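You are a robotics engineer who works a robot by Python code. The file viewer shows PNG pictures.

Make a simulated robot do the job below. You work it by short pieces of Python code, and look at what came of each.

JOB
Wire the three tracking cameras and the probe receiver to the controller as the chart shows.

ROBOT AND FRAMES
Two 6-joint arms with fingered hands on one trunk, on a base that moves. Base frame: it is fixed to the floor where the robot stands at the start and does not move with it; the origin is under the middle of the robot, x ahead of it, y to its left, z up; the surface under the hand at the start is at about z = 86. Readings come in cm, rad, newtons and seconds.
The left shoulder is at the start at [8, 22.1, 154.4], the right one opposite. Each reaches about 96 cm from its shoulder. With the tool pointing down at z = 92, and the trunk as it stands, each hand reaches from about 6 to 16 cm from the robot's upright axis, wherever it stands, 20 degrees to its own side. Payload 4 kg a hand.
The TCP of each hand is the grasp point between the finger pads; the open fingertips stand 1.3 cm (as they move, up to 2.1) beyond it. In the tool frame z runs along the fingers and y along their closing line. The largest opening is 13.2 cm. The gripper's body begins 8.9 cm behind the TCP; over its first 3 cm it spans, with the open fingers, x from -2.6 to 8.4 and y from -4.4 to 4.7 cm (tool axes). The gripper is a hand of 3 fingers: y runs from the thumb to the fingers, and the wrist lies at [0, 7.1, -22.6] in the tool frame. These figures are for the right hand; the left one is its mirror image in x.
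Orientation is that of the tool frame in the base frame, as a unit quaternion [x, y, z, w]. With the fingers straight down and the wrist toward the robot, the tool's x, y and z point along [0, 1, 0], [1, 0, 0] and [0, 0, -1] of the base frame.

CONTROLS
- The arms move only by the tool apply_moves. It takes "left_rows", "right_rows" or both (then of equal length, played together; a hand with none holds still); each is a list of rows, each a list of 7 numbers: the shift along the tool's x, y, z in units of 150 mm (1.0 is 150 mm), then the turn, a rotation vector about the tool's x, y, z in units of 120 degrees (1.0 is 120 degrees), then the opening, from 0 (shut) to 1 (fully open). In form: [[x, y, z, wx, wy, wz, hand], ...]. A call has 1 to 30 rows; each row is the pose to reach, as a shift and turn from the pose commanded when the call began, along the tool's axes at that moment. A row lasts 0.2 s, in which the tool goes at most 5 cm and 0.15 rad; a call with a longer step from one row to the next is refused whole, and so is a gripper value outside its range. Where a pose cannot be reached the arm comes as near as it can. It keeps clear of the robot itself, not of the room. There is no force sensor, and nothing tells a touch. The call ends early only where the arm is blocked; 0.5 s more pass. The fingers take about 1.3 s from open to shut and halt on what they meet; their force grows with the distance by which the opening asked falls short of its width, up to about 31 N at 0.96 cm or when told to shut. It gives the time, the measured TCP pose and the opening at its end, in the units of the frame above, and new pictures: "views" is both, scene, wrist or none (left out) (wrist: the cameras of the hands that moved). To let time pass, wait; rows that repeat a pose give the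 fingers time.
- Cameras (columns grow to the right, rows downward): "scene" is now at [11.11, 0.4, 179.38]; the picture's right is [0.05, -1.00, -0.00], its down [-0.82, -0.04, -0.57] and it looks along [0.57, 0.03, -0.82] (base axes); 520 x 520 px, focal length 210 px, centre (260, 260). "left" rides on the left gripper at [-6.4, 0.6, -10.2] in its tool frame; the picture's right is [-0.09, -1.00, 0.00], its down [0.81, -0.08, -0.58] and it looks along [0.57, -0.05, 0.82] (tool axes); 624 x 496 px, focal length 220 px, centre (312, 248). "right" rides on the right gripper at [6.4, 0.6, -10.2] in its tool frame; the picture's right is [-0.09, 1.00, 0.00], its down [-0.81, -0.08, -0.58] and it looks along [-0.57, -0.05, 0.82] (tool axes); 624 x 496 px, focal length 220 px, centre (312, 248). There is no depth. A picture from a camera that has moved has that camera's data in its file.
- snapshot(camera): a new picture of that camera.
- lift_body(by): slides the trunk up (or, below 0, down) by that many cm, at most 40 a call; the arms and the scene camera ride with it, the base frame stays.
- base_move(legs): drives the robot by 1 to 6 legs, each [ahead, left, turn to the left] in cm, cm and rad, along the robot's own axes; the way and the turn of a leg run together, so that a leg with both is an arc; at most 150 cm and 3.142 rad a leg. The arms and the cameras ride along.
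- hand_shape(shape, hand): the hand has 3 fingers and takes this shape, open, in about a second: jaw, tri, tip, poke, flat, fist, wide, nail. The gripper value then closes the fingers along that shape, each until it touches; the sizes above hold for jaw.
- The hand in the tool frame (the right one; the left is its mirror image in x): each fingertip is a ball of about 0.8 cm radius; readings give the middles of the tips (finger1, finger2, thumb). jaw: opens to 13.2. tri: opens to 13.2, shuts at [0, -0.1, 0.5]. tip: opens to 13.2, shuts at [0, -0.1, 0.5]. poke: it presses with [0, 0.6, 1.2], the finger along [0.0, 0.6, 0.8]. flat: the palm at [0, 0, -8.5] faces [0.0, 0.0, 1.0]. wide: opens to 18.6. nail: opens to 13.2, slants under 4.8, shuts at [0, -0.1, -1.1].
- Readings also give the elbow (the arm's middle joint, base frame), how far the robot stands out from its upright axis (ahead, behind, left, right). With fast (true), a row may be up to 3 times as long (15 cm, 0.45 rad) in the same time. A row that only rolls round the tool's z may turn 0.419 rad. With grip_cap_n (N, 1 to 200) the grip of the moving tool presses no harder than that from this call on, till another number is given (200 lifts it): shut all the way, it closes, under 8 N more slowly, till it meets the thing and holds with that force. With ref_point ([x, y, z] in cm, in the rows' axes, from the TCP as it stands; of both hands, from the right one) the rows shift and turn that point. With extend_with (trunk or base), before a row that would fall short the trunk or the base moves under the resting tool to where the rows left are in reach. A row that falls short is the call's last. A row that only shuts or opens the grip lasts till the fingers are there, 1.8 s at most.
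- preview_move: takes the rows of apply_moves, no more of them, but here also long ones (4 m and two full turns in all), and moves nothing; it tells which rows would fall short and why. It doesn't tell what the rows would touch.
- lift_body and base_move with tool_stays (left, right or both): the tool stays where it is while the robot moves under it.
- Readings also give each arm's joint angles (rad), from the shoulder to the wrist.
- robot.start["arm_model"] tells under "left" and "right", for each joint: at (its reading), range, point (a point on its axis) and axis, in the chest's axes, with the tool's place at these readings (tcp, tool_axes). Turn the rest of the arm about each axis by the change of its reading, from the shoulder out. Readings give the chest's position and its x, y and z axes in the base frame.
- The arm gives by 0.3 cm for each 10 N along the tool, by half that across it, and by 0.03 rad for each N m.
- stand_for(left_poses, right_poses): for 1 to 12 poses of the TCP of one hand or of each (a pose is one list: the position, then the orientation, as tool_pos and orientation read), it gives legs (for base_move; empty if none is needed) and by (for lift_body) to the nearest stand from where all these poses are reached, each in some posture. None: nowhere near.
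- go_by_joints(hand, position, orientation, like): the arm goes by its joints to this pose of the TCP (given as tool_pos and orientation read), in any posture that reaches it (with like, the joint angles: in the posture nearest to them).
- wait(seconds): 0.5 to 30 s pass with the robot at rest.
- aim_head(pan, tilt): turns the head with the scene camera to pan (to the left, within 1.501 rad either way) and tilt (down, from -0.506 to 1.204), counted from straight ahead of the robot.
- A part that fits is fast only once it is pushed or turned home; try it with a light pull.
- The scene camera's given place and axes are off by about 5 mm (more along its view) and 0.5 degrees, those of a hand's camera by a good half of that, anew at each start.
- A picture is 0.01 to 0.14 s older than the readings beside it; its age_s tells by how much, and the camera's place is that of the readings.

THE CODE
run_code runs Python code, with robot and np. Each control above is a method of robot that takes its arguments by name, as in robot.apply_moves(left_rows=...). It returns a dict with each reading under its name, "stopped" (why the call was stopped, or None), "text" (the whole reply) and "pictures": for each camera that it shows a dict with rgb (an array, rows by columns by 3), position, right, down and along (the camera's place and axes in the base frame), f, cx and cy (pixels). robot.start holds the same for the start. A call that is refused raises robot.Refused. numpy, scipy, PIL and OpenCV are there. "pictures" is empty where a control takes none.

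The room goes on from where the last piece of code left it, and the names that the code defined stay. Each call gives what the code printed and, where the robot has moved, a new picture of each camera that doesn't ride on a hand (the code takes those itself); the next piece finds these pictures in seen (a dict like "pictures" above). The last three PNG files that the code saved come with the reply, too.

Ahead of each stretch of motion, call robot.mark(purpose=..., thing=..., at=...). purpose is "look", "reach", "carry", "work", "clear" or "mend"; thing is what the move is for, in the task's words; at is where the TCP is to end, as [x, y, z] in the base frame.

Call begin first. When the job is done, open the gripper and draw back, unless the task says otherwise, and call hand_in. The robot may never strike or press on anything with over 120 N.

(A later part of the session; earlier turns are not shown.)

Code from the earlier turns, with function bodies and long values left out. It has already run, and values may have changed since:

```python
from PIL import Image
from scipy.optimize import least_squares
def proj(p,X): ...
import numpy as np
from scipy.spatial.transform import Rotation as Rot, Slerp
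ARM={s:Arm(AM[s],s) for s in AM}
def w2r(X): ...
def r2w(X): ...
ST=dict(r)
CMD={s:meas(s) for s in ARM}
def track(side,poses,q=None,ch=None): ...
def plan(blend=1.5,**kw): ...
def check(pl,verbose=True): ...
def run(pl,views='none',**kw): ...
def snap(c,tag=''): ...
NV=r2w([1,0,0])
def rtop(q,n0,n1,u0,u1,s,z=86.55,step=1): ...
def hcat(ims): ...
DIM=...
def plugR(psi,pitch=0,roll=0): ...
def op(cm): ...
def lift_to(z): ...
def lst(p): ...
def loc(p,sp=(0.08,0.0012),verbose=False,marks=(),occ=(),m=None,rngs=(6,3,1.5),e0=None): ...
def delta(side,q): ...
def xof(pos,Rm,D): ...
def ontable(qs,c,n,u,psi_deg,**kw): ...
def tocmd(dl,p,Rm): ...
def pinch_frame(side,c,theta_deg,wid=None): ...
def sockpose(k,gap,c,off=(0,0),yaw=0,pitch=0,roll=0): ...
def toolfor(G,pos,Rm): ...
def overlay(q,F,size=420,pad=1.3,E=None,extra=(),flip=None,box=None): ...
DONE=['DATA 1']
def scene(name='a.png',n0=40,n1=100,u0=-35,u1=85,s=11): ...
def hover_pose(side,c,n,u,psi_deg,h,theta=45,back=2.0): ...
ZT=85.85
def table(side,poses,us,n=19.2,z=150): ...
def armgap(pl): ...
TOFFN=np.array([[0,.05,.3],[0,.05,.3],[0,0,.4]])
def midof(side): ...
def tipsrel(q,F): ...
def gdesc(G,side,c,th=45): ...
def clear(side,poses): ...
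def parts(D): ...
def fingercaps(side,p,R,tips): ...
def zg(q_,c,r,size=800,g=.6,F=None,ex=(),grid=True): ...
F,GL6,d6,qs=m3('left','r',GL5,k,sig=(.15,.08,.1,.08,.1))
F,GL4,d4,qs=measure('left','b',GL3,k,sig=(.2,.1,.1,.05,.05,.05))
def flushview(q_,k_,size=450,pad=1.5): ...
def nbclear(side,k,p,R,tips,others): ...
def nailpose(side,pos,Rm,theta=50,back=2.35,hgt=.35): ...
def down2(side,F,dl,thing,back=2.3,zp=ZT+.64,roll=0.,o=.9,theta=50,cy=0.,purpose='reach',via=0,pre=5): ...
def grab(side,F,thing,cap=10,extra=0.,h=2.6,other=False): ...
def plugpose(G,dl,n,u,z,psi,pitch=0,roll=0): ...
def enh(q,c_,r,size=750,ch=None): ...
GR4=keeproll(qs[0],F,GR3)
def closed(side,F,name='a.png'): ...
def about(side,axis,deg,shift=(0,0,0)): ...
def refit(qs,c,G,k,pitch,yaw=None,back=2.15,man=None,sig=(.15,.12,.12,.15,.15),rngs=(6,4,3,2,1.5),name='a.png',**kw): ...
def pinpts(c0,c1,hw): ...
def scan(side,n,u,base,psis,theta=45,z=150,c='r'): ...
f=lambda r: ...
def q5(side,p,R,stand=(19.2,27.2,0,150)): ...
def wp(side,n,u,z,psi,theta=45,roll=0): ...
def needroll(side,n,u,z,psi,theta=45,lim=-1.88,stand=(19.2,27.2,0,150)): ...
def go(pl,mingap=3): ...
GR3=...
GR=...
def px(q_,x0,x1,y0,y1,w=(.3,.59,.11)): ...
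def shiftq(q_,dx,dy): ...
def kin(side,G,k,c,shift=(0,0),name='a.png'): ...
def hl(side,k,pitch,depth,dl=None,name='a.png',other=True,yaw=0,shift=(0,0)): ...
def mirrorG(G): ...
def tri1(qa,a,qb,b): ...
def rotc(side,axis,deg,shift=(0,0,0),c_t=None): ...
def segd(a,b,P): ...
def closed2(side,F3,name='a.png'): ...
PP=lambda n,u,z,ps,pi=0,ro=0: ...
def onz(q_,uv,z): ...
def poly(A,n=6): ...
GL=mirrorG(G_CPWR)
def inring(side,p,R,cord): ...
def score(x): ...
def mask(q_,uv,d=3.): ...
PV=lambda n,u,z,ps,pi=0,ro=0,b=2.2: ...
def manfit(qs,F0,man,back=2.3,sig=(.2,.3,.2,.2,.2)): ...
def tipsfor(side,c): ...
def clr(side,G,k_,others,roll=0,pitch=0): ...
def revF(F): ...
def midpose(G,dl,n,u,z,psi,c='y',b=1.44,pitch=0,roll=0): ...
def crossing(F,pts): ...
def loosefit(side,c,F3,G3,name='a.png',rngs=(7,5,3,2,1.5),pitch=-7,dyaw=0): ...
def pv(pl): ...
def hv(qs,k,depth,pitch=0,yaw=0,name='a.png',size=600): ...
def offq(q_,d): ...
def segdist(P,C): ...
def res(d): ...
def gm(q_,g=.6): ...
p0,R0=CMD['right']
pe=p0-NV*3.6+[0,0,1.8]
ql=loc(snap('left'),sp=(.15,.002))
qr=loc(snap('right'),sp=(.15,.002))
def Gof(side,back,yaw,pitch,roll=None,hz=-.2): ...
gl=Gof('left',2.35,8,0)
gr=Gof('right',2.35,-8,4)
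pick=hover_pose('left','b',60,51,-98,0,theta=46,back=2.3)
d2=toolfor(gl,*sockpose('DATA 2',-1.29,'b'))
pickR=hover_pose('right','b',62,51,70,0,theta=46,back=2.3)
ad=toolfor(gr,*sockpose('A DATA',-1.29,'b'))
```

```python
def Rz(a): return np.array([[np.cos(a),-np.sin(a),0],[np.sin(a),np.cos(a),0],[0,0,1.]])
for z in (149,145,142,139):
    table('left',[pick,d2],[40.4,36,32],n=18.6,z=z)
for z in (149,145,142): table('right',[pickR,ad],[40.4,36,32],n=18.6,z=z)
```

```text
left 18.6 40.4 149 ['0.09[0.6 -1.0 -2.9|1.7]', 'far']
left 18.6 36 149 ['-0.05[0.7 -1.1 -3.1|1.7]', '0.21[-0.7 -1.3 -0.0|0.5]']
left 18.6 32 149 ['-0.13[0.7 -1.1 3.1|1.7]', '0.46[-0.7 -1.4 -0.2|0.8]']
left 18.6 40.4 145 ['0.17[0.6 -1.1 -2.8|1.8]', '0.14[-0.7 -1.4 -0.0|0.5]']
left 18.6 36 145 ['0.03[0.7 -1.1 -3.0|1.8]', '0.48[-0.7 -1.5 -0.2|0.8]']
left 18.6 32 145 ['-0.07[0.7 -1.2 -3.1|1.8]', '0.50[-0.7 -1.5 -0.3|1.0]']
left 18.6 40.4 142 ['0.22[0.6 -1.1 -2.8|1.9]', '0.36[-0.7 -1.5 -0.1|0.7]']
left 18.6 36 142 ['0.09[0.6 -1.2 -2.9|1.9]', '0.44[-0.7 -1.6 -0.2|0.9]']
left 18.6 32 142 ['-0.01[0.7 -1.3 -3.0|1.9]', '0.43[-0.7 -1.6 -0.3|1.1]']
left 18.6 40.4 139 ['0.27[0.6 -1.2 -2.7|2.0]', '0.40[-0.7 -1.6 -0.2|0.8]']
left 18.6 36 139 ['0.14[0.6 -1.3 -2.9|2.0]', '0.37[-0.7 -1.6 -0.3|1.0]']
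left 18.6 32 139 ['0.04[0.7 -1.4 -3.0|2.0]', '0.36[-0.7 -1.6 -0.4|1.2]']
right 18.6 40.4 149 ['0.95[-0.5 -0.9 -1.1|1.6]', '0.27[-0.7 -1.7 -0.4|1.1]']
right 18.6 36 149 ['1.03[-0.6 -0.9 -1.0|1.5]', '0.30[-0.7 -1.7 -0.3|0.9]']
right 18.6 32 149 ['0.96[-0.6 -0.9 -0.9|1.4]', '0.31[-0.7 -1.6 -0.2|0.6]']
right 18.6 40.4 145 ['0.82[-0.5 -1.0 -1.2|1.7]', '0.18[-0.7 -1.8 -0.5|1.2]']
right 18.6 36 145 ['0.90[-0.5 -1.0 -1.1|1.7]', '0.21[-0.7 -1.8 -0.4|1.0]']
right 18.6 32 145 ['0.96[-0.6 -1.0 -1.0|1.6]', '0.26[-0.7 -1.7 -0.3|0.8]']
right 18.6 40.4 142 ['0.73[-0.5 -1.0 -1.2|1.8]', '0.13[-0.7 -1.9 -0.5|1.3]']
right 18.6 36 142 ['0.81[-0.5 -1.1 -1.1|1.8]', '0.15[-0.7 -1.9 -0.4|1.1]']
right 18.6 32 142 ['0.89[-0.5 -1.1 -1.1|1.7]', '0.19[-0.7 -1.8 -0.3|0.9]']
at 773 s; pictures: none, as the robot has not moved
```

```python
p0,R0=CMD['right']; pe=p0-R0[:,2]*9-NV*4
pl=plan(blend=1.5,right=[(p0-R0[:,2]*3-NV*1.5,R0,op(1.0),.5),(pe,R0,op(1.0),.6)])
robot.mark(purpose='clear',thing='red cord at PWR 1',at=lst(pe))
r=go(pl)
ql=loc(snap('left'),sp=(.15,.002)); qr=loc(snap('right'),sp=(.15,.002))
hcat([Image.fromarray(q_['rgb']).resize((880,700)) for q_ in (qr,ql)]).save('b.png')
q=scene('c.png',50,92,10,85,13)
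```

```text
right rows 7 min margin [0.92 1.42 0.84 1.93 0.07 2.78] max step 0.11 end q [-0.95  0.27  0.    1.38 -0.94 -1.93 -0.22]
arm gap 4.1
right t 774.8 rig [70.22 48.54 97.62] err [-0.42 -0.29  0.29] rot [-0.12 -0.3  -0.29] open 0.99
at 775 s; pictures: scene, b.png, c.png
```

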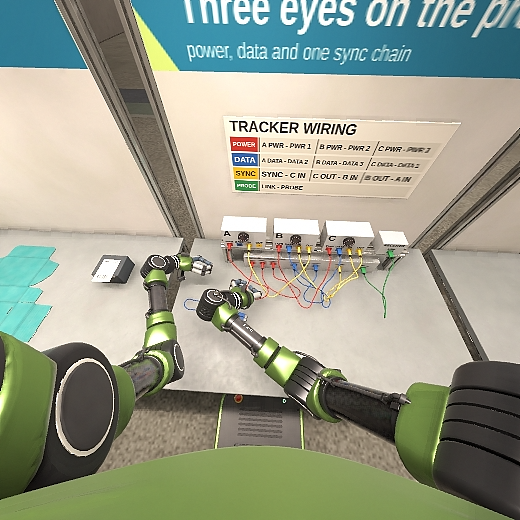

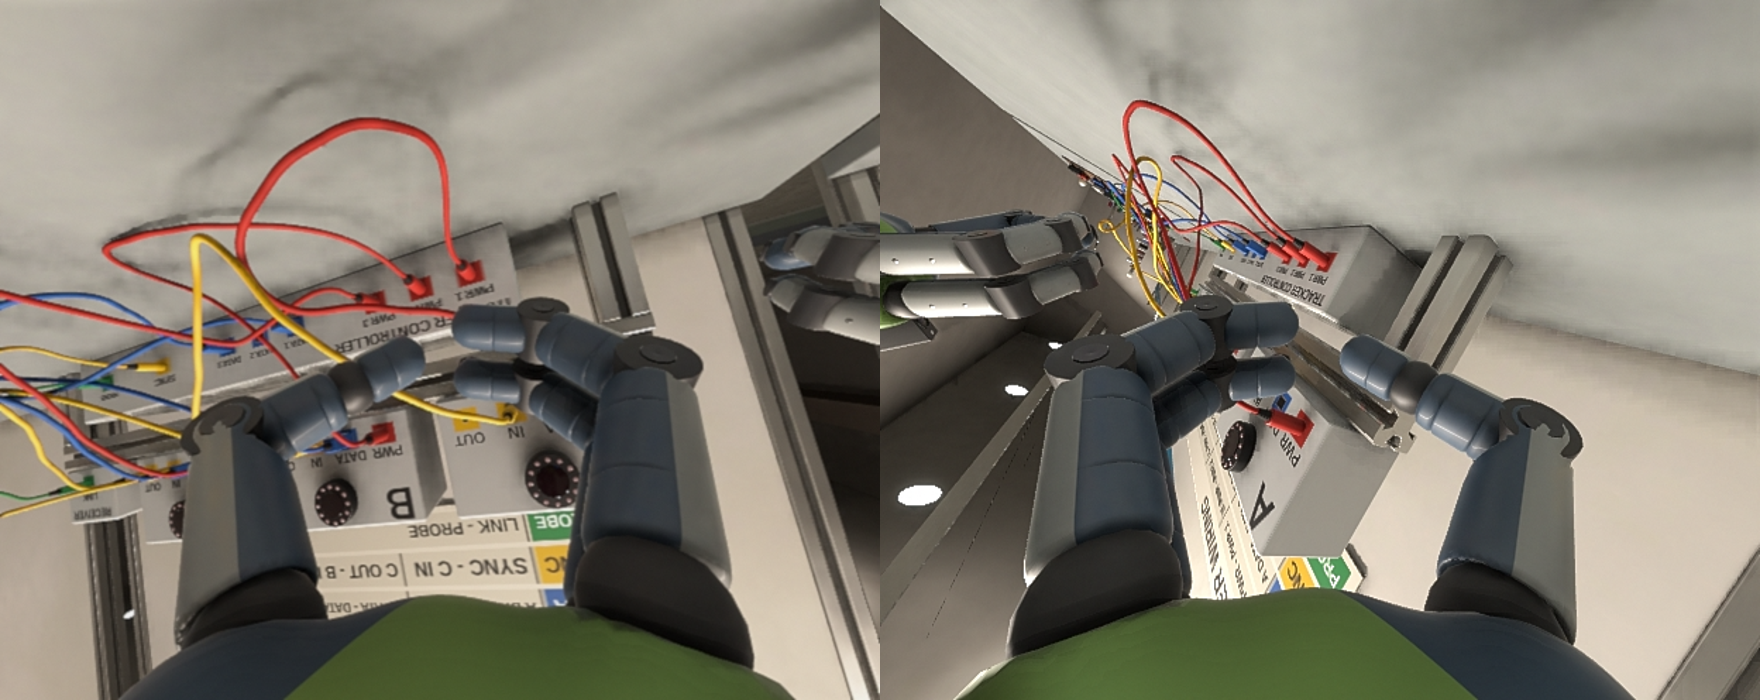

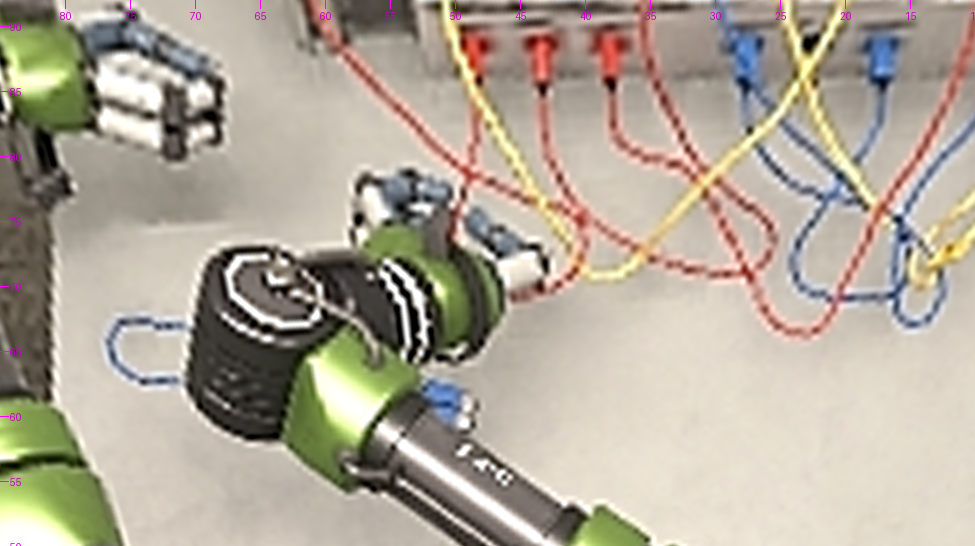

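```python
p0,R0=CMD['right']
for park in [(68,2,112,30,50),(66,-2,112,35,50),(70,5,112,35,50),(62,-6,112,30,50)]:
    wR=[(*wp('right',67,44,106,5,45),op(1.6),1),(*wp('right',70,25,112,15,48),op(1.6),1),(*wp('right',*park),op(1.6),1)]
    ph,Rh=hover_pose('left','b',59.9,51,-98,3+6,theta=46,back=3.2)
    wL=[(*wp('left',74,66,99,-82,58),op(1.6),.4),(ph+[0,0,1],Rh,op(1.6),.5),(ph,Rh,op(1.6),.5)]
    pl=plan(blend=2,right=wR,left=wL); print(park,check(pl),armgap(pl),pv(pl))
```

```text
right rows 16 min margin [ 0.93  0.98  0.17  1.93 -0.06  1.11] max step 0.18 end q [ 0.61 -0.07  0.    2.29  0.09 -1.44 -1.89]
left rows 16 min margin [1.43 0.9  0.57 2.06 0.74 0.23] max step 0.07 end q [ 0.14 -0.26  0.    1.99  0.57 -1.19 -2.77]
(68, 2, 112, 30, 50) False 4.8 right hand would fall short: row 3, 4, 5 (row 3: joint 5 at its end (1 is at the shoulder); short by 2.7 cm and 0.052 rad; another posture of the arm reaches the last pos
right rows 16 min margin [ 0.93  0.97  0.15  1.94 -0.06  0.91] max step 0.2 end q [ 0.78 -0.02  0.    2.23  0.26 -1.47 -2.09]
left rows 16 min margin [1.43 0.9  0.57 2.06 0.74 0.23] max step 0.07 end q [ 0.14 -0.26  0.    1.99  0.57 -1.19 -2.77]
(66, -2, 112, 35, 50) False 4.9 right hand would fall short: row 3, 4, 5 (row 3: joint 5 at its end (1 is at the shoulder); short by 3.8 cm and 0.07 rad; another posture of the arm reaches the last pose
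right rows 16 min margin [ 0.93  1.01  0.19  1.93 -0.06  1.11] max step 0.18 end q [ 0.53 -0.04  0.    2.26  0.09 -1.44 -1.89]
left rows 16 min margin [1.43 0.9  0.57 2.06 0.74 0.23] max step 0.07 end q [ 0.14 -0.26  0.    1.99  0.57 -1.19 -2.77]
(70, 5, 112, 35, 50) False 4.7 right hand would fall short: row 3, 4, 5 (row 3: joint 5 at its end (1 is at the shoulder); short by 2.4 cm and 0.052 rad; another posture of the arm reaches the last pos
right rows 17 min margin [ 0.93  0.93  0.12  1.94 -0.06  0.86] max step 0.19 end q [ 0.93 -0.04  0.    2.25  0.3  -1.49 -2.14]
left rows 17 min margin [1.43 0.9  0.57 2.06 0.74 0.23] max step 0.07 end q [ 0.14 -0.26  0.    1.99  0.57 -1.19 -2.77]
(62, -6, 112, 30, 50) False 4.9 right hand would fall short: row 3, 4 (row 3: joint 5 at its end (1 is at the shoulder); short by 3.8 cm and 0.07 rad; another posture of the arm reaches the last pose; w
at 775 s; pictures: scene
```

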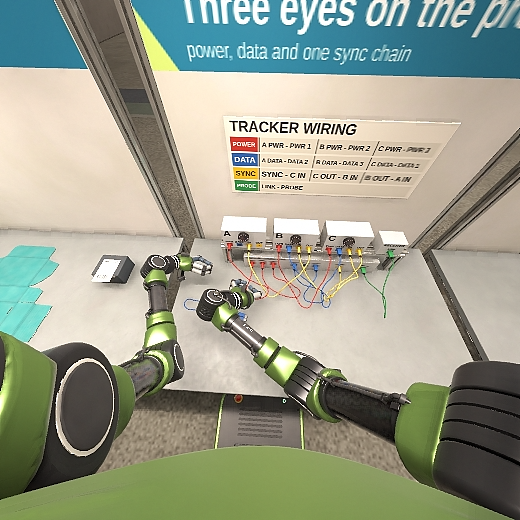

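```python
for mid,park in [(((68,42,104,22,56),(71,22,109,28,56)),(70,0,108,30,55)),(((68,42,103,25,52),(71,22,108,30,52)),(70,2,108,35,52)),(((67,41,103,30,55),(70,22,108,35,55)),(68,0,107,35,55))]:
    wR=[(*wp('right',*m_),op(1.6),1) for m_ in mid]+[(*wp('right',*park),op(1.6),1)]
    pl=plan(blend=2,right=wR,left=wL); print(park,check(pl),armgap(pl),pv(pl))
    print(clear('right',pl['right'][::2]))
```

```text
right rows 16 min margin [0.93 0.91 0.27 1.92 0.09 1.08] max step 0.21 end q [ 0.67 -0.08  0.    2.12  0.19 -1.24 -1.92]
left rows 16 min margin [1.43 0.9  0.57 2.06 0.74 0.23] max step 0.07 end q [ 0.14 -0.26  0.    1.99  0.57 -1.19 -2.77]
(70, 0, 108, 30, 55) True 5.1 every row is in reach
('max n', [71.8, 70.6, 70.4, 71.5, 72.5, 72.4, 72.1, 71.8], 'min z', [11.0, 14.96, 17.98, 19.91, 21.64, 21.8, 21.45, 21.15])
right rows 16 min margin [0.93 0.94 0.29 1.93 0.09 1.02] max step 0.2 end q [ 0.63 -0.06  0.    2.14  0.19 -1.29 -1.98]
left rows 16 min margin [1.43 0.9  0.57 2.06 0.74 0.23] max step 0.07 end q [ 0.14 -0.26  0.    1.99  0.57 -1.19 -2.77]
(70, 2, 108, 35, 52) True 5.0 every row is in reach
('max n', [71.8, 70.8, 70.4, 71.4, 72.4, 72.5, 72.1, 71.8], 'min z', [10.84, 14.03, 16.71, 18.61, 20.4, 21.11, 21.11, 21.11])
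right rows 16 min margin [0.93 0.87 0.27 1.92 0.09 0.93] max step 0.19 end q [ 0.73 -0.1   0.    2.12  0.31 -1.24 -2.07]
left rows 16 min margin [1.43 0.9  0.57 2.06 0.74 0.23] max step 0.07 end q [ 0.14 -0.26  0.    1.99  0.57 -1.19 -2.77]
(68, 0, 107, 35, 55) True 5.1 every row is in reach
('max n', [71.7, 70.3, 69.1, 70.1, 71.3, 71.2, 70.5, 69.8], 'min z', [10.84, 13.64, 16.4, 18.45, 20.48, 20.85, 20.47, 20.15])
at 775 s; pictures: scene
```

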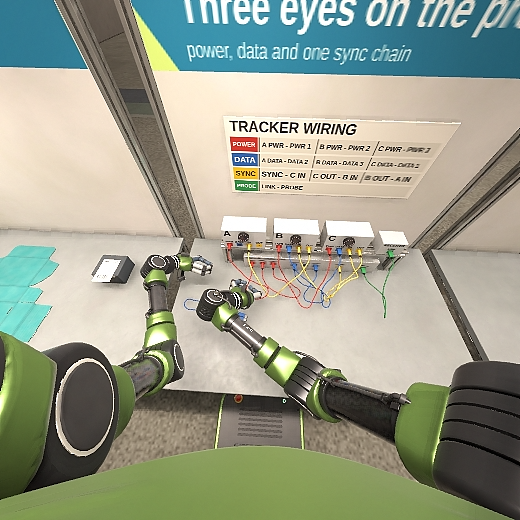

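```python
thing='plug of the last blue cord (A DATA-DATA 2)'; k='DATA 2'
wR=[(*wp('right',68,42,103,25,52),op(1.6),1),(*wp('right',71,22,108,30,52),op(1.6),1),(*wp('right',70,2,109,35,52),op(1.6),1)]
pl=plan(blend=2,right=wR,left=wL)
robot.mark(purpose='reach',thing=thing,at=lst(ph-[0,0,6]))
r=go(pl)
if r is not None:
    r=lift_to(143.1); print(r['stopped'],ST['chest position'],w2r(CMD['left'][0]).round(2),w2r(CMD['right'][0]).round(2))
    q=loc(snap('left'),sp=(.15,.002),verbose=True)
    hcat([Image.fromarray(q['rgb']).resize((880,700)),rtop(q,54,68,44,62,50,z=ZT+1.2,step=1)]).save('a.png')
```

```text
right rows 16 min margin [0.93 0.94 0.28 1.93 0.09 1.03] max step 0.19 end q [ 0.63 -0.05  0.    2.16  0.18 -1.32 -1.97]
left rows 16 min margin [1.43 0.9  0.57 2.06 0.74 0.23] max step 0.07 end q [ 0.14 -0.26  0.    1.99  0.57 -1.19 -2.77]
arm gap 5.0
right t 780.0 rig [ 70.29   2.01 109.17] err [-0.64 -0.26  0.22] rot [-0.14 -0.02 -0.4 ] open 1.5
left t 780.0 rig [60.34 51.78 95.56] err [ 0.04 -0.09  0.02] rot [ 0.08 -0.19 -0.05] open 1.54
None [28.51, 34.44, 143.14] [60.32 51.78 89.63] [ 70.22   2.05 103.46]
loc left 658 5 pts 92 e [ 0.14 -0.11 -0.21] [-0.09 -0.02  0.23] sd [0.132 0.033 0.048] bias 0.02 rms 0.12
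at 781 s; pictures: scene, a.png
```

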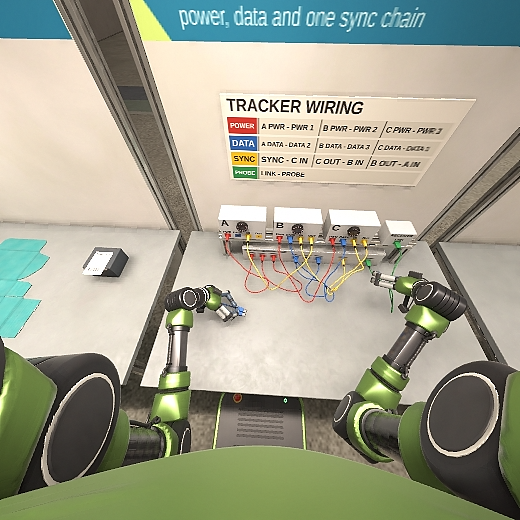

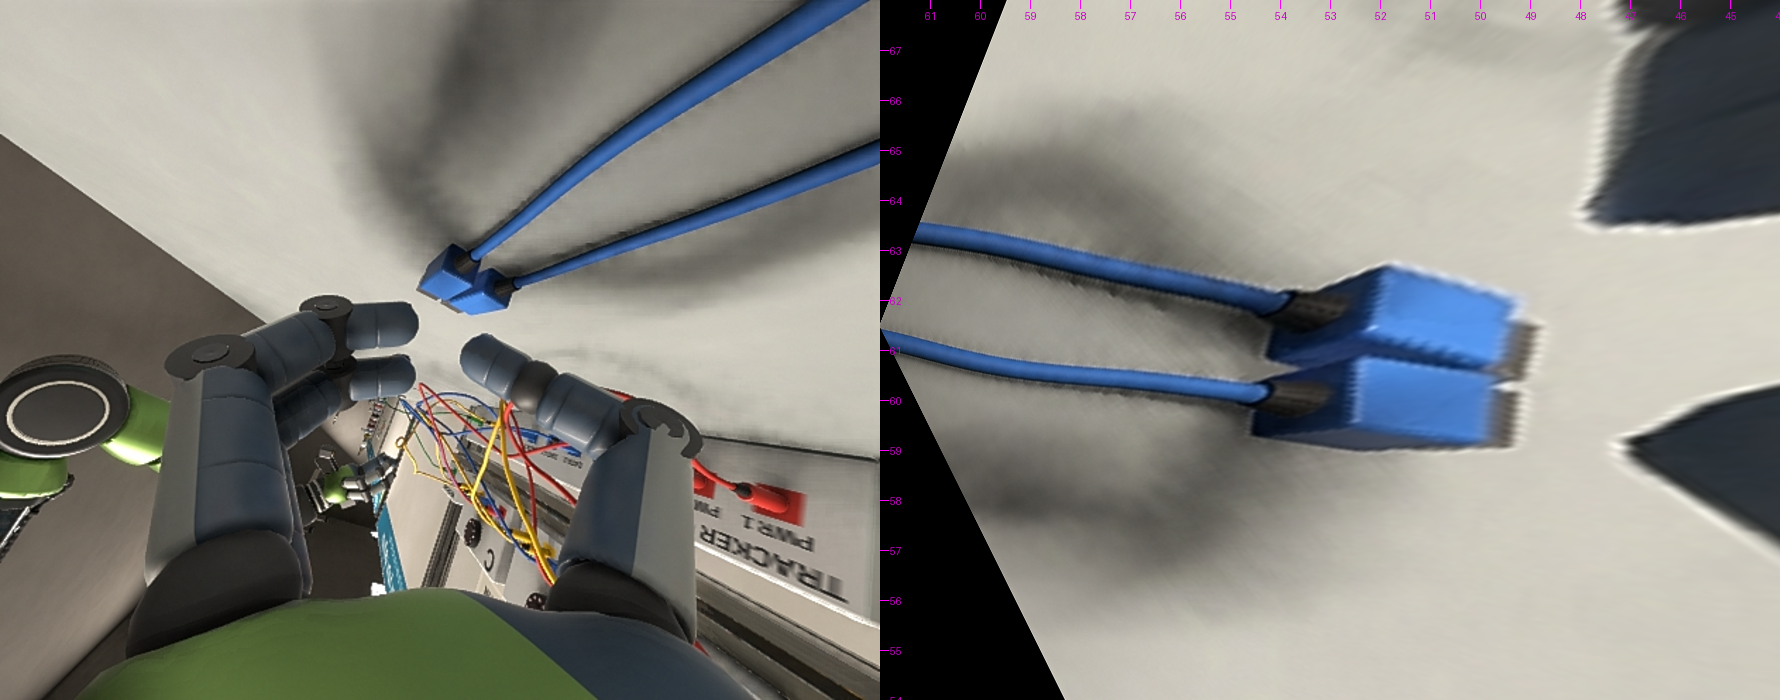

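```python
print(DIM['b'])
def mkF(n,u,psi,c='b',roll=0):
    Rm=plugR(np.radians(psi),0,np.radians(roll)); pos=r2w([n,u,ZT+DIM[c]['h']/2])+Rm[:,0]*DIM[c]['L']/2; return dict(pos=pos,R=Rm,D=DIM[c],c=c,x=xof(pos,Rm,DIM[c]))
Fa=mkF(59.9,51.1,-92); Fb=mkF(61.55,50.7,-104)
cc=np.array([331,198])
hcat([zg(q,cc,42,800),zg(q,cc,42,800,F=Fa,ex=[v@Fb['R'].T+Fb['pos'] for kk,v in parts(DIM['b']).items() if kk!='cord'])]).save('a.png')
```

```text
{'L': 2.72, 'w': 1.43, 'h': 1.22, 'nl': 1.29, 'nw': 1.17, 'nh': 0.8, 'box': True, 'ct': 0.15, 'hw': 1.26, 'hh': 0.88, 'bw': 0.73}
at 781 s; pictures: a.png
```

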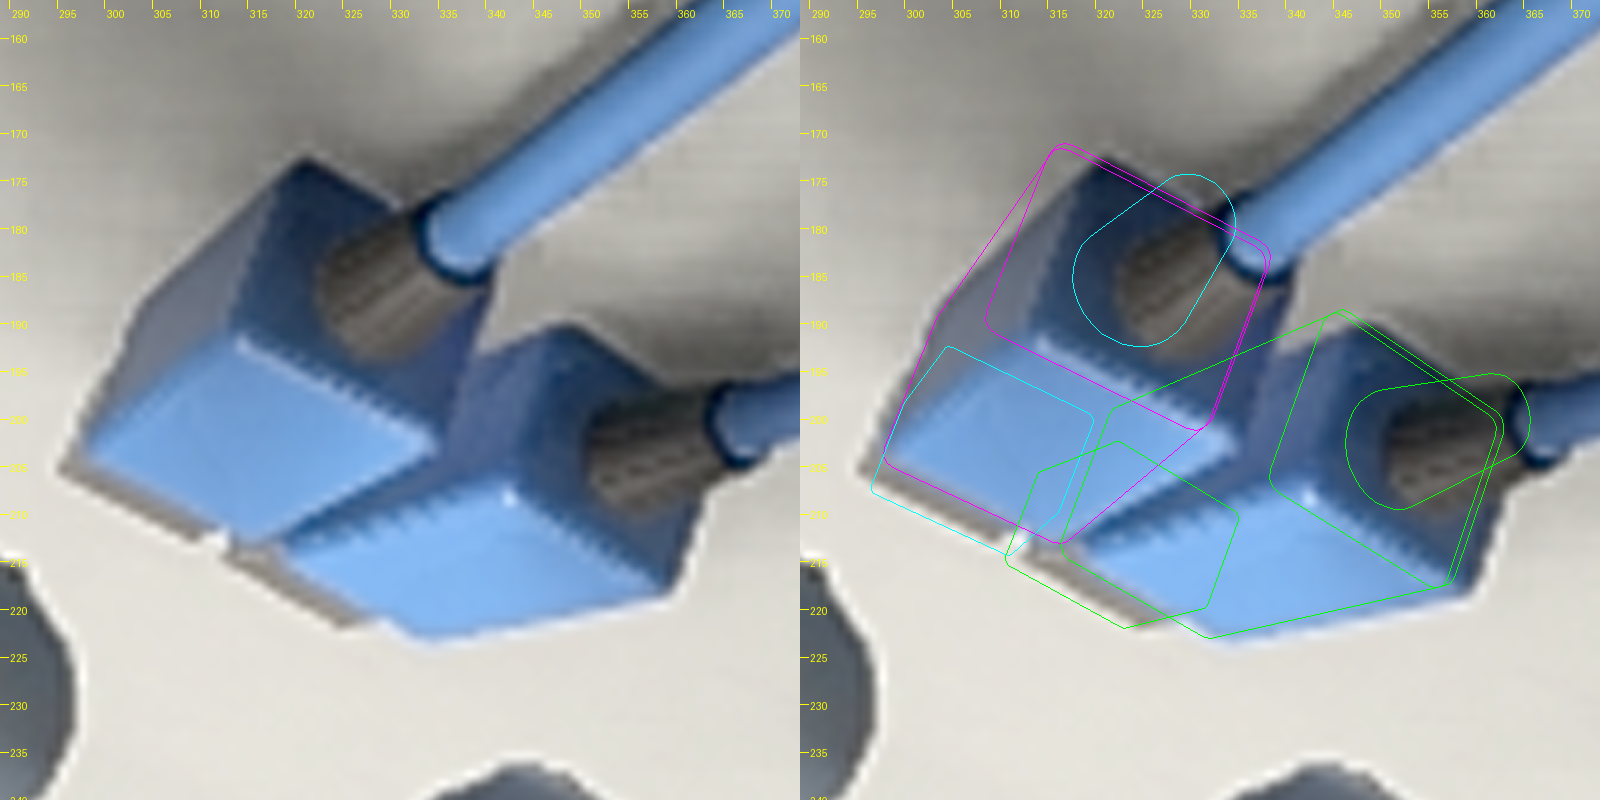

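```python
def cornerfit(q_,x0,pts,c='b'):
    D=DIM[c]; V=np.array([[-D['L']+.03 if a=='r' else -.03,(D['w']/2-.03)*s,(D['h']/2-.03)*t] for (a,s,t),_ in pts]); UV_=np.array([p for _,p in pts],float)
    def res(x):
        F_=mkF(*x[:3]); return np.r_[(proj(q_,V@F_['R'].T+F_['pos']+[0,0,x[3]])-UV_).ravel()/.5,x[3]/.08]
    so=least_squares(res,np.r_[x0,0]); print(so.x.round(2),so.fun.round(1)); return mkF(*so.x[:3])
Fa=cornerfit(q,(59.9,51.1,-95),[(('r',-1,-1),(321,172.5)),(('r',-1,1),(314,192)),(('r',1,1),(335,203)),(('f',-1,1),(297.8,203.7)),(('f',1,1),(315.5,213.5)),(('f',-1,-1),(303,188))])
Fb=cornerfit(q,(61.6,50.7,-105),[(('r',-1,1),(342.5,208)),(('r',1,1),(359,218.5)),(('f',1,1),(333.5,223.5)),(('f',-1,1),(317.5,213.8)),(('r',-1,-1),(348.5,189.7))])
hcat([zg(q,cc,42,800,F=Fa,ex=[v@Fb['R'].T+Fb['pos'] for kk,v in parts(DIM['b']).items() if kk!='cord'])]).save('a.png')
for b in (0,2.3,2.72,3.2,3.7,4.5,5.5):
    A_=Fa['pos']-Fa['R'][:,0]*b; d_=(A_-Fb['pos'])@Fb['R']; print(b,w2r(A_).round(2),d_.round(2))
dl=delta('left',q); print(w2r(dl[0]).round(2),tipsrel(q,Fa).round(2))
```

```text
[ 60.    51.18 -98.83   0.04] [ 0.2  0.8 -0.4 -1.1  0.   0.7 -0.9 -0.1 -0.  -0.6  1.3  0.1  0.5]
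[  61.68   50.73 -106.38   -0.01] [-0.4 -0.8  0.5  0.3 -0.7 -0.4  0.5  0.7  0.2  0.2 -0.1]
0 [59.79 49.83 86.46] [ 0.03 -1.57  0.  ]
2.3 [60.14 52.1  86.46] [-2.25 -1.87  0.  ]
2.72 [60.21 52.52 86.46] [-2.66 -1.92  0.  ]
3.2 [60.28 52.99 86.46] [-3.14 -1.99  0.  ]
3.7 [60.36 53.49 86.46] [-3.64 -2.05  0.  ]
4.5 [60.48 54.28 86.46] [-4.43 -2.16  0.  ]
5.5 [60.63 55.27 86.46] [-5.42 -2.29  0.  ]
[ 0.15 -0.22 -0.12] [[-2.52 -1.57  3.28]
 [-1.18 -0.54  4.82]
 [-2.86  1.88  3.15]]
at 781 s; pictures: a.png
```

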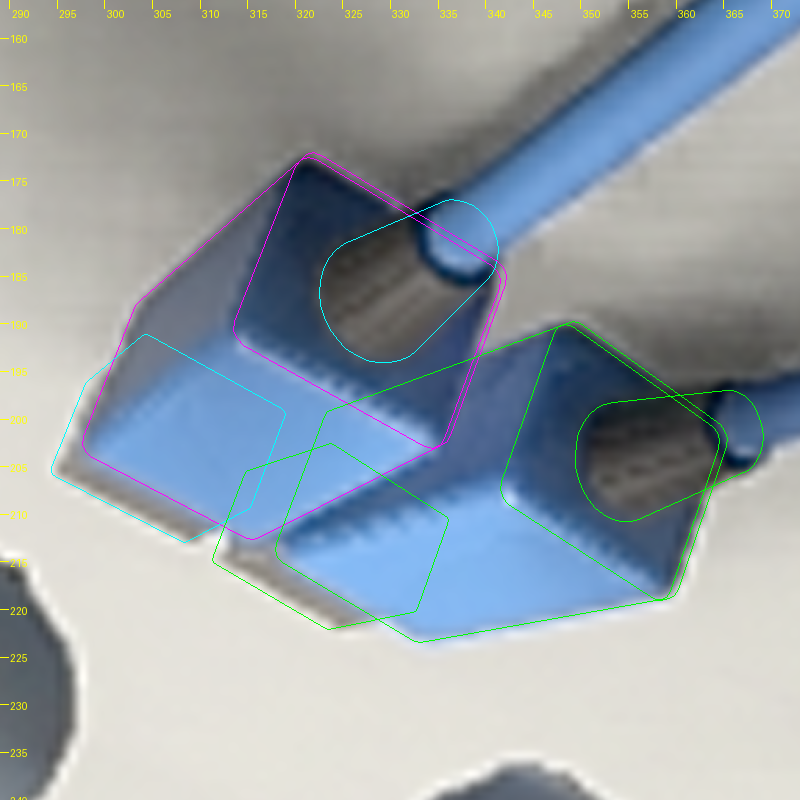

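```python
def bclear(C,F_):
    D=F_['D']; L=(C[:,:3]-F_['pos'])@F_['R']; d=np.abs(L-[-D['L']/2,0,0])-[D['L']/2,D['w']/2,D['h']/2]; box=np.linalg.norm(np.maximum(d,0),axis=1)-C[:,3]
    S=np.array([[-2.72-x,0,0,.365-.125*x/.95] for x in np.linspace(.1,.95,5)]+[[-3.7-x,0,-.38*(1-np.cos(min(x/7,1)*np.pi))/2,.21] for x in np.linspace(.2,6,15)])
    bt=(np.linalg.norm(L[:,None]-S[None,:,:3],axis=2)-C[:,None,3]-S[None,:,3])
    return round(box.min(),2),round(bt.min(),2)
T=np.array(ST['left_fingertips']); print(T,TOFFN)
def f1pose(back,lat,z,theta,psi=-101,roll=0):
    M,dy=pinch_frame('left','b',theta); tR=plugR(np.radians(psi),0,np.radians(roll))@M.T; X=Fa['pos']-Fa['R'][:,0]*back+Fa['R'][:,1]*lat; X[2]=ZT+z
    return X-tR@(T[0]+TOFFN[0]),tR
for th in (46,55):
  for back,lat in ((3.9,1.1),(4.3,1.15),(4.8,1.2)):
    for z in (1.05,1.2,1.35):
        p_,R_=f1pose(back,lat,z,th); C=fingercaps('left',p_,R_,T); print(th,back,lat,z,'lower',bclear(C,Fa),'upper',bclear(C,Fb),'table',round((C[:,2]-C[:,3]).min()-ZT,2),np.round(min(ARM['left'].margin(track('left',[(p_,R_,0)])[0])),2))
```

```text
[[-1.13  1.56 -1.07]
 [ 1.16  1.51 -1.12]
 [ 0.06 -1.64 -1.15]] [[0.   0.05 0.3 ]
 [0.   0.05 0.3 ]
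 [0.   0.   0.4 ]]
46 3.9 1.1 1.05 lower (np.float64(0.27), np.float64(-0.19)) upper (np.float64(0.43), np.float64(0.02)) table 0.04 0.13
46 3.9 1.1 1.2 lower (np.float64(0.3), np.float64(-0.06)) upper (np.float64(0.43), np.float64(0.09)) table 0.19 0.13
46 3.9 1.1 1.35 lower (np.float64(0.33), np.float64(0.07)) upper (np.float64(0.44), np.float64(0.17)) table 0.34 0.13
46 4.3 1.15 1.05 lower (np.float64(0.67), np.float64(-0.16)) upper (np.float64(0.56), np.float64(0.02)) table 0.04 0.12
46 4.3 1.15 1.2 lower (np.float64(0.7), np.float64(-0.03)) upper (np.float64(0.71), np.float64(0.09)) table 0.19 0.12
46 4.3 1.15 1.35 lower (np.float64(0.72), np.float64(0.11)) upper (np.float64(0.83), np.float64(0.17)) table 0.34 0.12
46 4.8 1.2 1.05 lower (np.float64(1.12), np.float64(-0.12)) upper (np.float64(0.78), np.float64(0.05)) table 0.04 0.11
46 4.8 1.2 1.2 lower (np.float64(1.19), np.float64(0.01)) upper (np.float64(0.9), np.float64(0.12)) table 0.19 0.11
46 4.8 1.2 1.35 lower (np.float64(1.22), np.float64(0.14)) upper (np.float64(1.03), np.float64(0.2)) table 0.34 0.11
55 3.9 1.1 1.05 lower (np.float64(0.32), np.float64(-0.19)) upper (np.float64(0.43), np.float64(0.02)) table 0.0 0.07
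55 3.9 1.1 1.2 lower (np.float64(0.33), np.float64(-0.05)) upper (np.float64(0.43), np.float64(0.09)) table 0.15 0.07
55 3.9 1.1 1.35 lower (np.float64(0.36), np.float64(0.08)) upper (np.float64(0.44), np.float64(0.17)) table 0.3 0.08
55 4.3 1.15 1.05 lower (np.float64(0.72), np.float64(-0.16)) upper (np.float64(0.83), np.float64(0.02)) table 0.0 0.06
55 4.3 1.15 1.2 lower (np.float64(0.73), np.float64(-0.03)) upper (np.float64(0.83), np.float64(0.09)) table 0.15 0.07
55 4.3 1.15 1.35 lower (np.float64(0.75), np.float64(0.11)) upper (np.float64(0.83), np.float64(0.17)) table 0.3 0.07
55 4.8 1.2 1.05 lower (np.float64(1.22), np.float64(-0.11)) upper (np.float64(1.08), np.float64(0.05)) table 0.0 0.05
55 4.8 1.2 1.2 lower (np.float64(1.23), np.float64(0.02)) upper (np.float64(1.21), np.float64(0.12)) table 0.15 0.06
55 4.8 1.2 1.35 lower (np.float64(1.25), np.float64(0.15)) upper (np.float64(1.33), np.float64(0.2)) table 0.3 0.06
at 781 s; pictures: none, as the robot has not moved
```

```python
P_=lambda back,lat,z,psi: tocmd(dl,*f1pose(back,lat,z,46,psi,roll=3))
ph,Rh=tocmd(dl,*hover_pose('left','b',60.0,51.18,-98.8,1.9,theta=46,back=2.4))
w1=[(*P_(4.1,1.18,2.2,-98),op(1.6),.4),(*P_(4.1,1.22,1.3,-98),op(1.6),.15),(*P_(4.1,1.8,1.13,-97.5),op(1.6),.15),(*P_(4.1,5.6,1.13,-93),op(1.6),.25)]
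pl=plan(blend=.4,left=w1); print(check(pl),len(pl['left']),pv(pl))
robot.mark(purpose='work',thing='the two plugs of the last blue cord: slide them apart',at=lst(w1[-1][0]))
r=go(pl)
q=loc(snap('left'),sp=(.15,.002),verbose=True)
hcat([Image.fromarray(q['rgb']).resize((880,700)),rtop(q,56,70,44,62,50,z=ZT+1.2,step=1)]).save('a.png')
```

```text
left rows 9 min margin [1.7  0.91 0.62 2.23 0.84 0.13] max step 0.05 end q [ 0.12 -0.12  0.    1.77  0.56 -1.03 -2.75]
True 9 every row is in reach
left rows 9 min margin [1.7  0.91 0.62 2.23 0.84 0.13] max step 0.05 end q [ 0.12 -0.12  0.    1.77  0.56 -1.03 -2.75]
arm gap 30.6
left t 783.8 rig [67.61 52.24 86.74] err [-0.12 -0.16 -0.22] rot [-0.09  0.12 -0.03] open 1.55
loc left 659 6 pts 109 e [ 0.14  0.05 -0.09] [-0.13 -0.   -0.01] sd [0.056 0.069 0.085] bias 0.15 rms 0.39
at 784 s; pictures: scene, a.png
```

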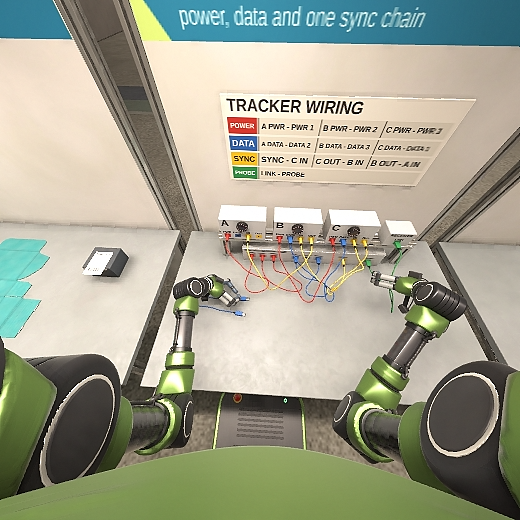

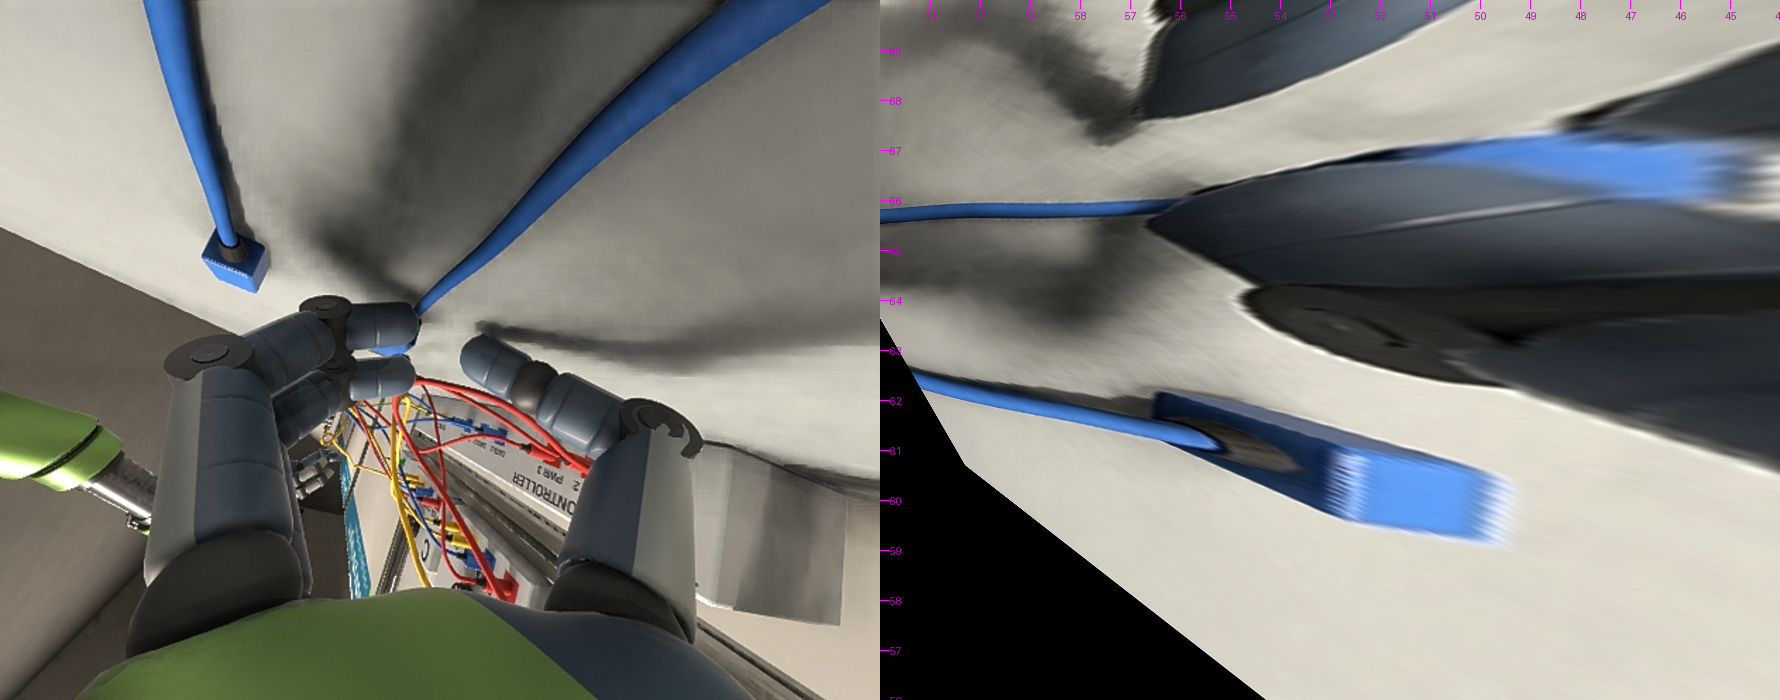

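```python
side='left'; p0,R0=CMD['left']
via=[(p0-r2w([.3,0,0])+[0,0,1.6],R0,op(1.7),.4)]
p1,R1=hover_pose('left','b',60.15,51.2,-101,1.8,theta=42,back=2.5)
pl=plan(blend=.8,left=via+[(p1,R1,op(1.9),.6)]); robot.mark(purpose='reach',thing=thing,at=lst(p1)); r=go(pl)
q=loc(snap('left','hover'),sp=(.15,.002),verbose=True); dl=delta('left',q); print('true-cmd',w2r(dl[0]).round(2))
F=ontable([q],'b',60.15,51.2,-102,rngs=(10,6,3,2,1.5)); print(tipsrel(q,F).round(2).tolist())
hcat([Image.fromarray(q['rgb']).resize((880,700)),overlay(q,F,700,pad=2.2,E=F['E'][0])]).save('a.png')
```

```text
left rows 5 min margin [1.75 0.91 0.61 2.31 0.83 0.2 ] max step 0.05 end q [ 0.08 -0.24  0.    1.96  0.52 -1.17 -2.8 ]
arm gap 30.8
left t 785.4 rig [60.59 51.4  88.11] err [ 0.12  0.03 -0.17] rot [ 0.12  0.01 -0.14] open 1.75
loc left 660 5 pts 118 e [ 0.36 -0.1  -0.08] [-0.07 -0.05 -0.04] sd [0.086 0.03  0.042] bias 0.02 rms 0.18
true-cmd [ 0.39 -0.1  -0.3 ]
b mid [60.17 51.23 86.46] ypr [-98.2   0.2   0. ] sd [0.01 0.04 0.01] [0.4 0.2 0.1] n [98] rms 0.42 bias [-0.13  0.  ] bw 0.74
[[-2.26, -1.41, 1.8], [-0.69, -0.48, 3.27], [-2.55, 2.28, 1.67]]
at 785 s; pictures: scene, a.png
```

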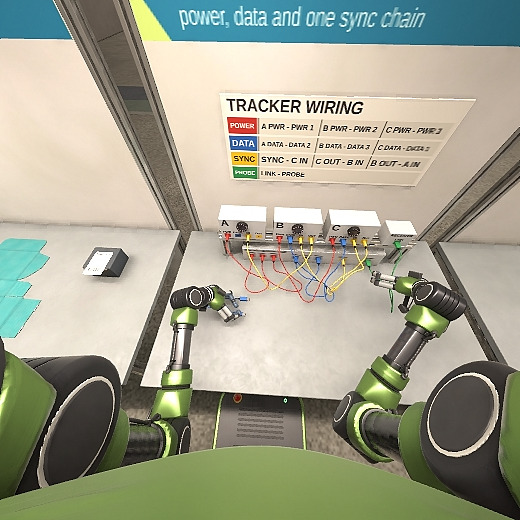

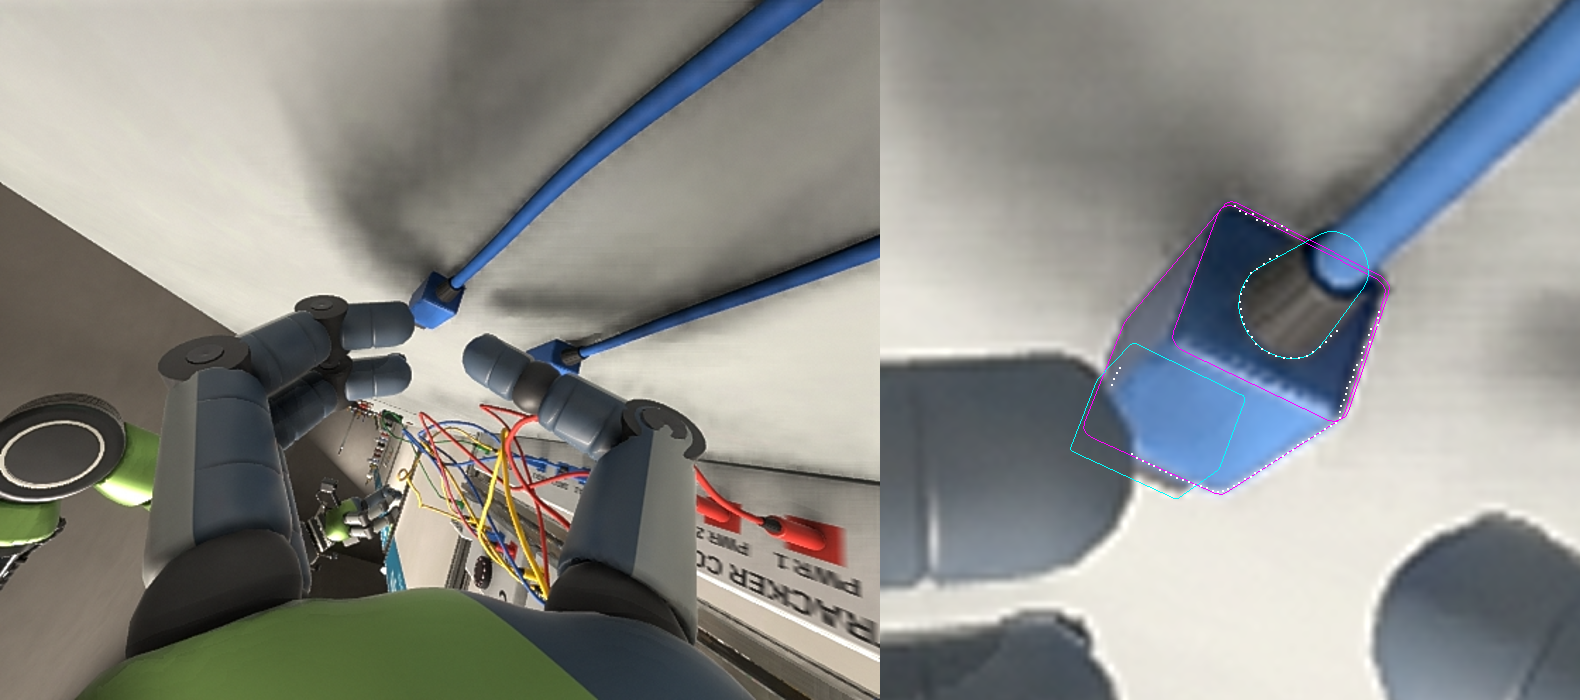

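```python
q1,F1=down2('left',F,dl,thing,back=2.35,zp=ZT+.88,o=1.55,theta=42,pre=-3,roll=-1,cy=0.)
```

```text
left t 786.5 rig [60.07 51.53 86.71] err [ 0.05  0.17 -0.12] rot [-0.14 -0.25 -0.27] open 1.59
b mid [60.17 51.22 86.46] ypr [-97.7   0.2  -0. ] sd [0.01 0.05 0.01] [0.3 0.2 0.1] n [101] rms 0.37 bias [-0.38  0.  ] bw 0.72
tips [[-1.18, 1.67, -1.13], [1.18, 1.64, -1.1], [0.04, -1.65, -1.22]] rel plug [[-2.2, -1.8, 0.55], [-0.56, -0.86, 1.96], [-2.29, 1.78, 0.37]] true-cmd [ 0.37 -0.23 -0.18] was [ 0.39 -0.1  -0.3 ]
at 786 s; pictures: scene, a.png
```

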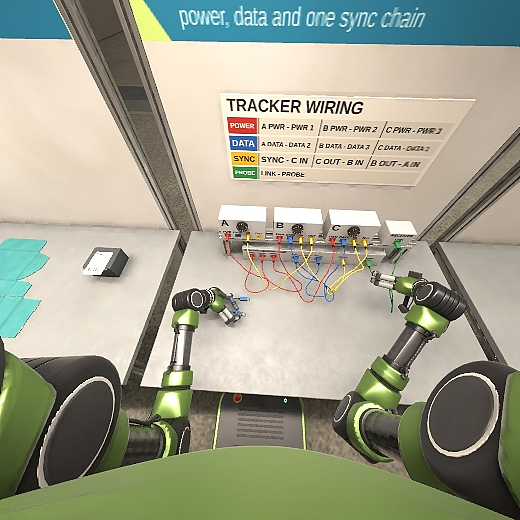

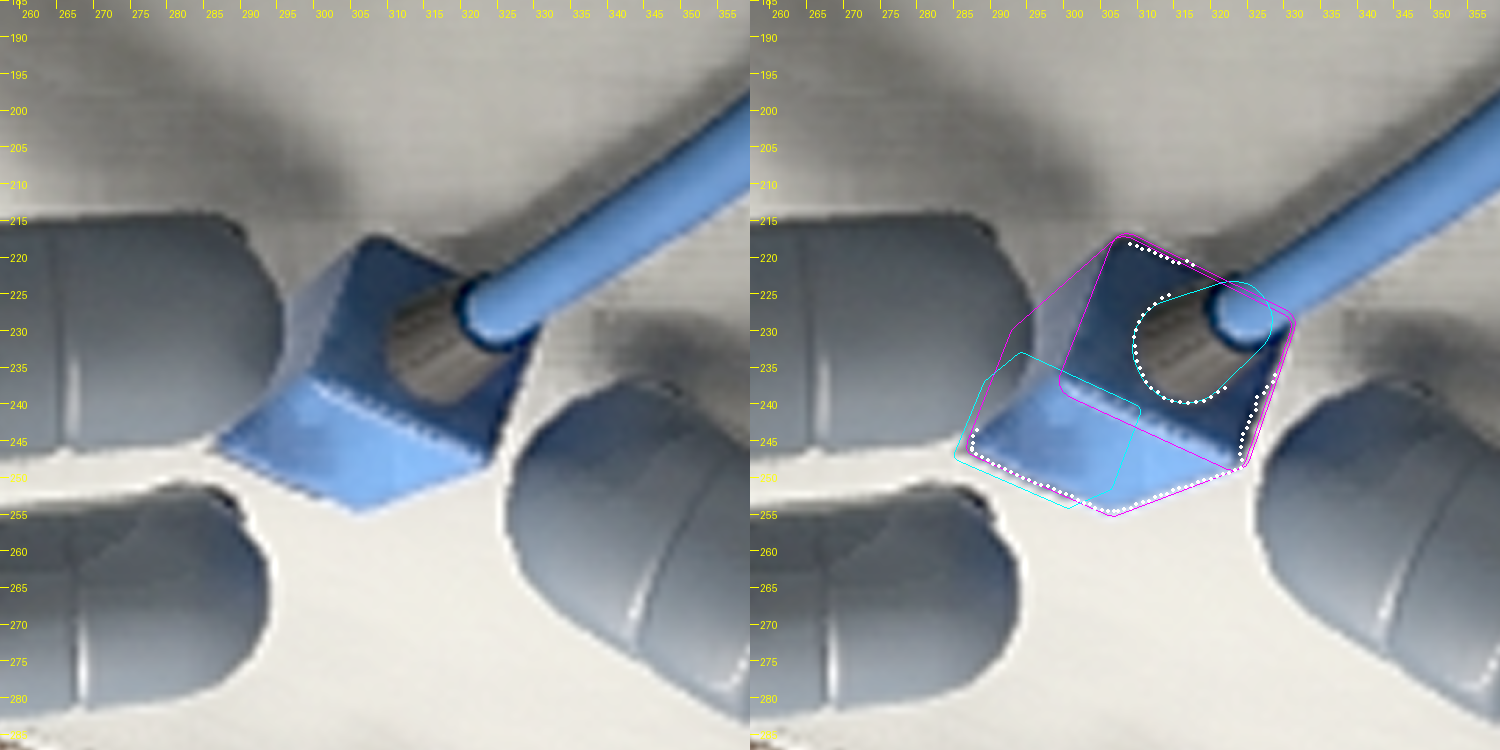

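```python
p0,R0=CMD['left']; p1=p0-F1['R'][:,0]*.16+[0,0,-.22]
run({'left':[(p1,R0,op(1.55)),(p1,R0,0.)]},grip_cap_n=8)
qc,Fc,G=closed('left',F1)
print(clr('left',G,'DATA 2',['DATA 1','DATA 3']))
```

```text
left t 787.7 rig [60.   51.57 86.67] err [-0.04  0.04  0.06] rot [-0.14 -0.25 -0.27] open 0.63
b mid [60.08 51.23 86.47] ypr [-97.    0.4   0. ] sd [0.01 0.07 0.02] [0.4 0.4 0.1] n [66] rms 0.22 bias [-0.07  0.  ] bw 0.77
closed [[-1.18, 1.39, -1.13], [1.23, 0.68, -1.27], [0.06, -1.26, -1.18]] [[-2.42, -1.47, 0.32], [-1.02, 0.11, 1.7], [-2.25, 1.49, 0.3]] [ 2.37  0.11 -0.11] yaw,pitch,roll [4.4 3.3 0.6] true-cmd [ 0.33 -0.25 -0.11]
({'DATA 1': [0.57, 0.49], 'DATA 3': [0.31, 1.52]}, -0.11, 11.24)
at 788 s; pictures: scene, a.png
```

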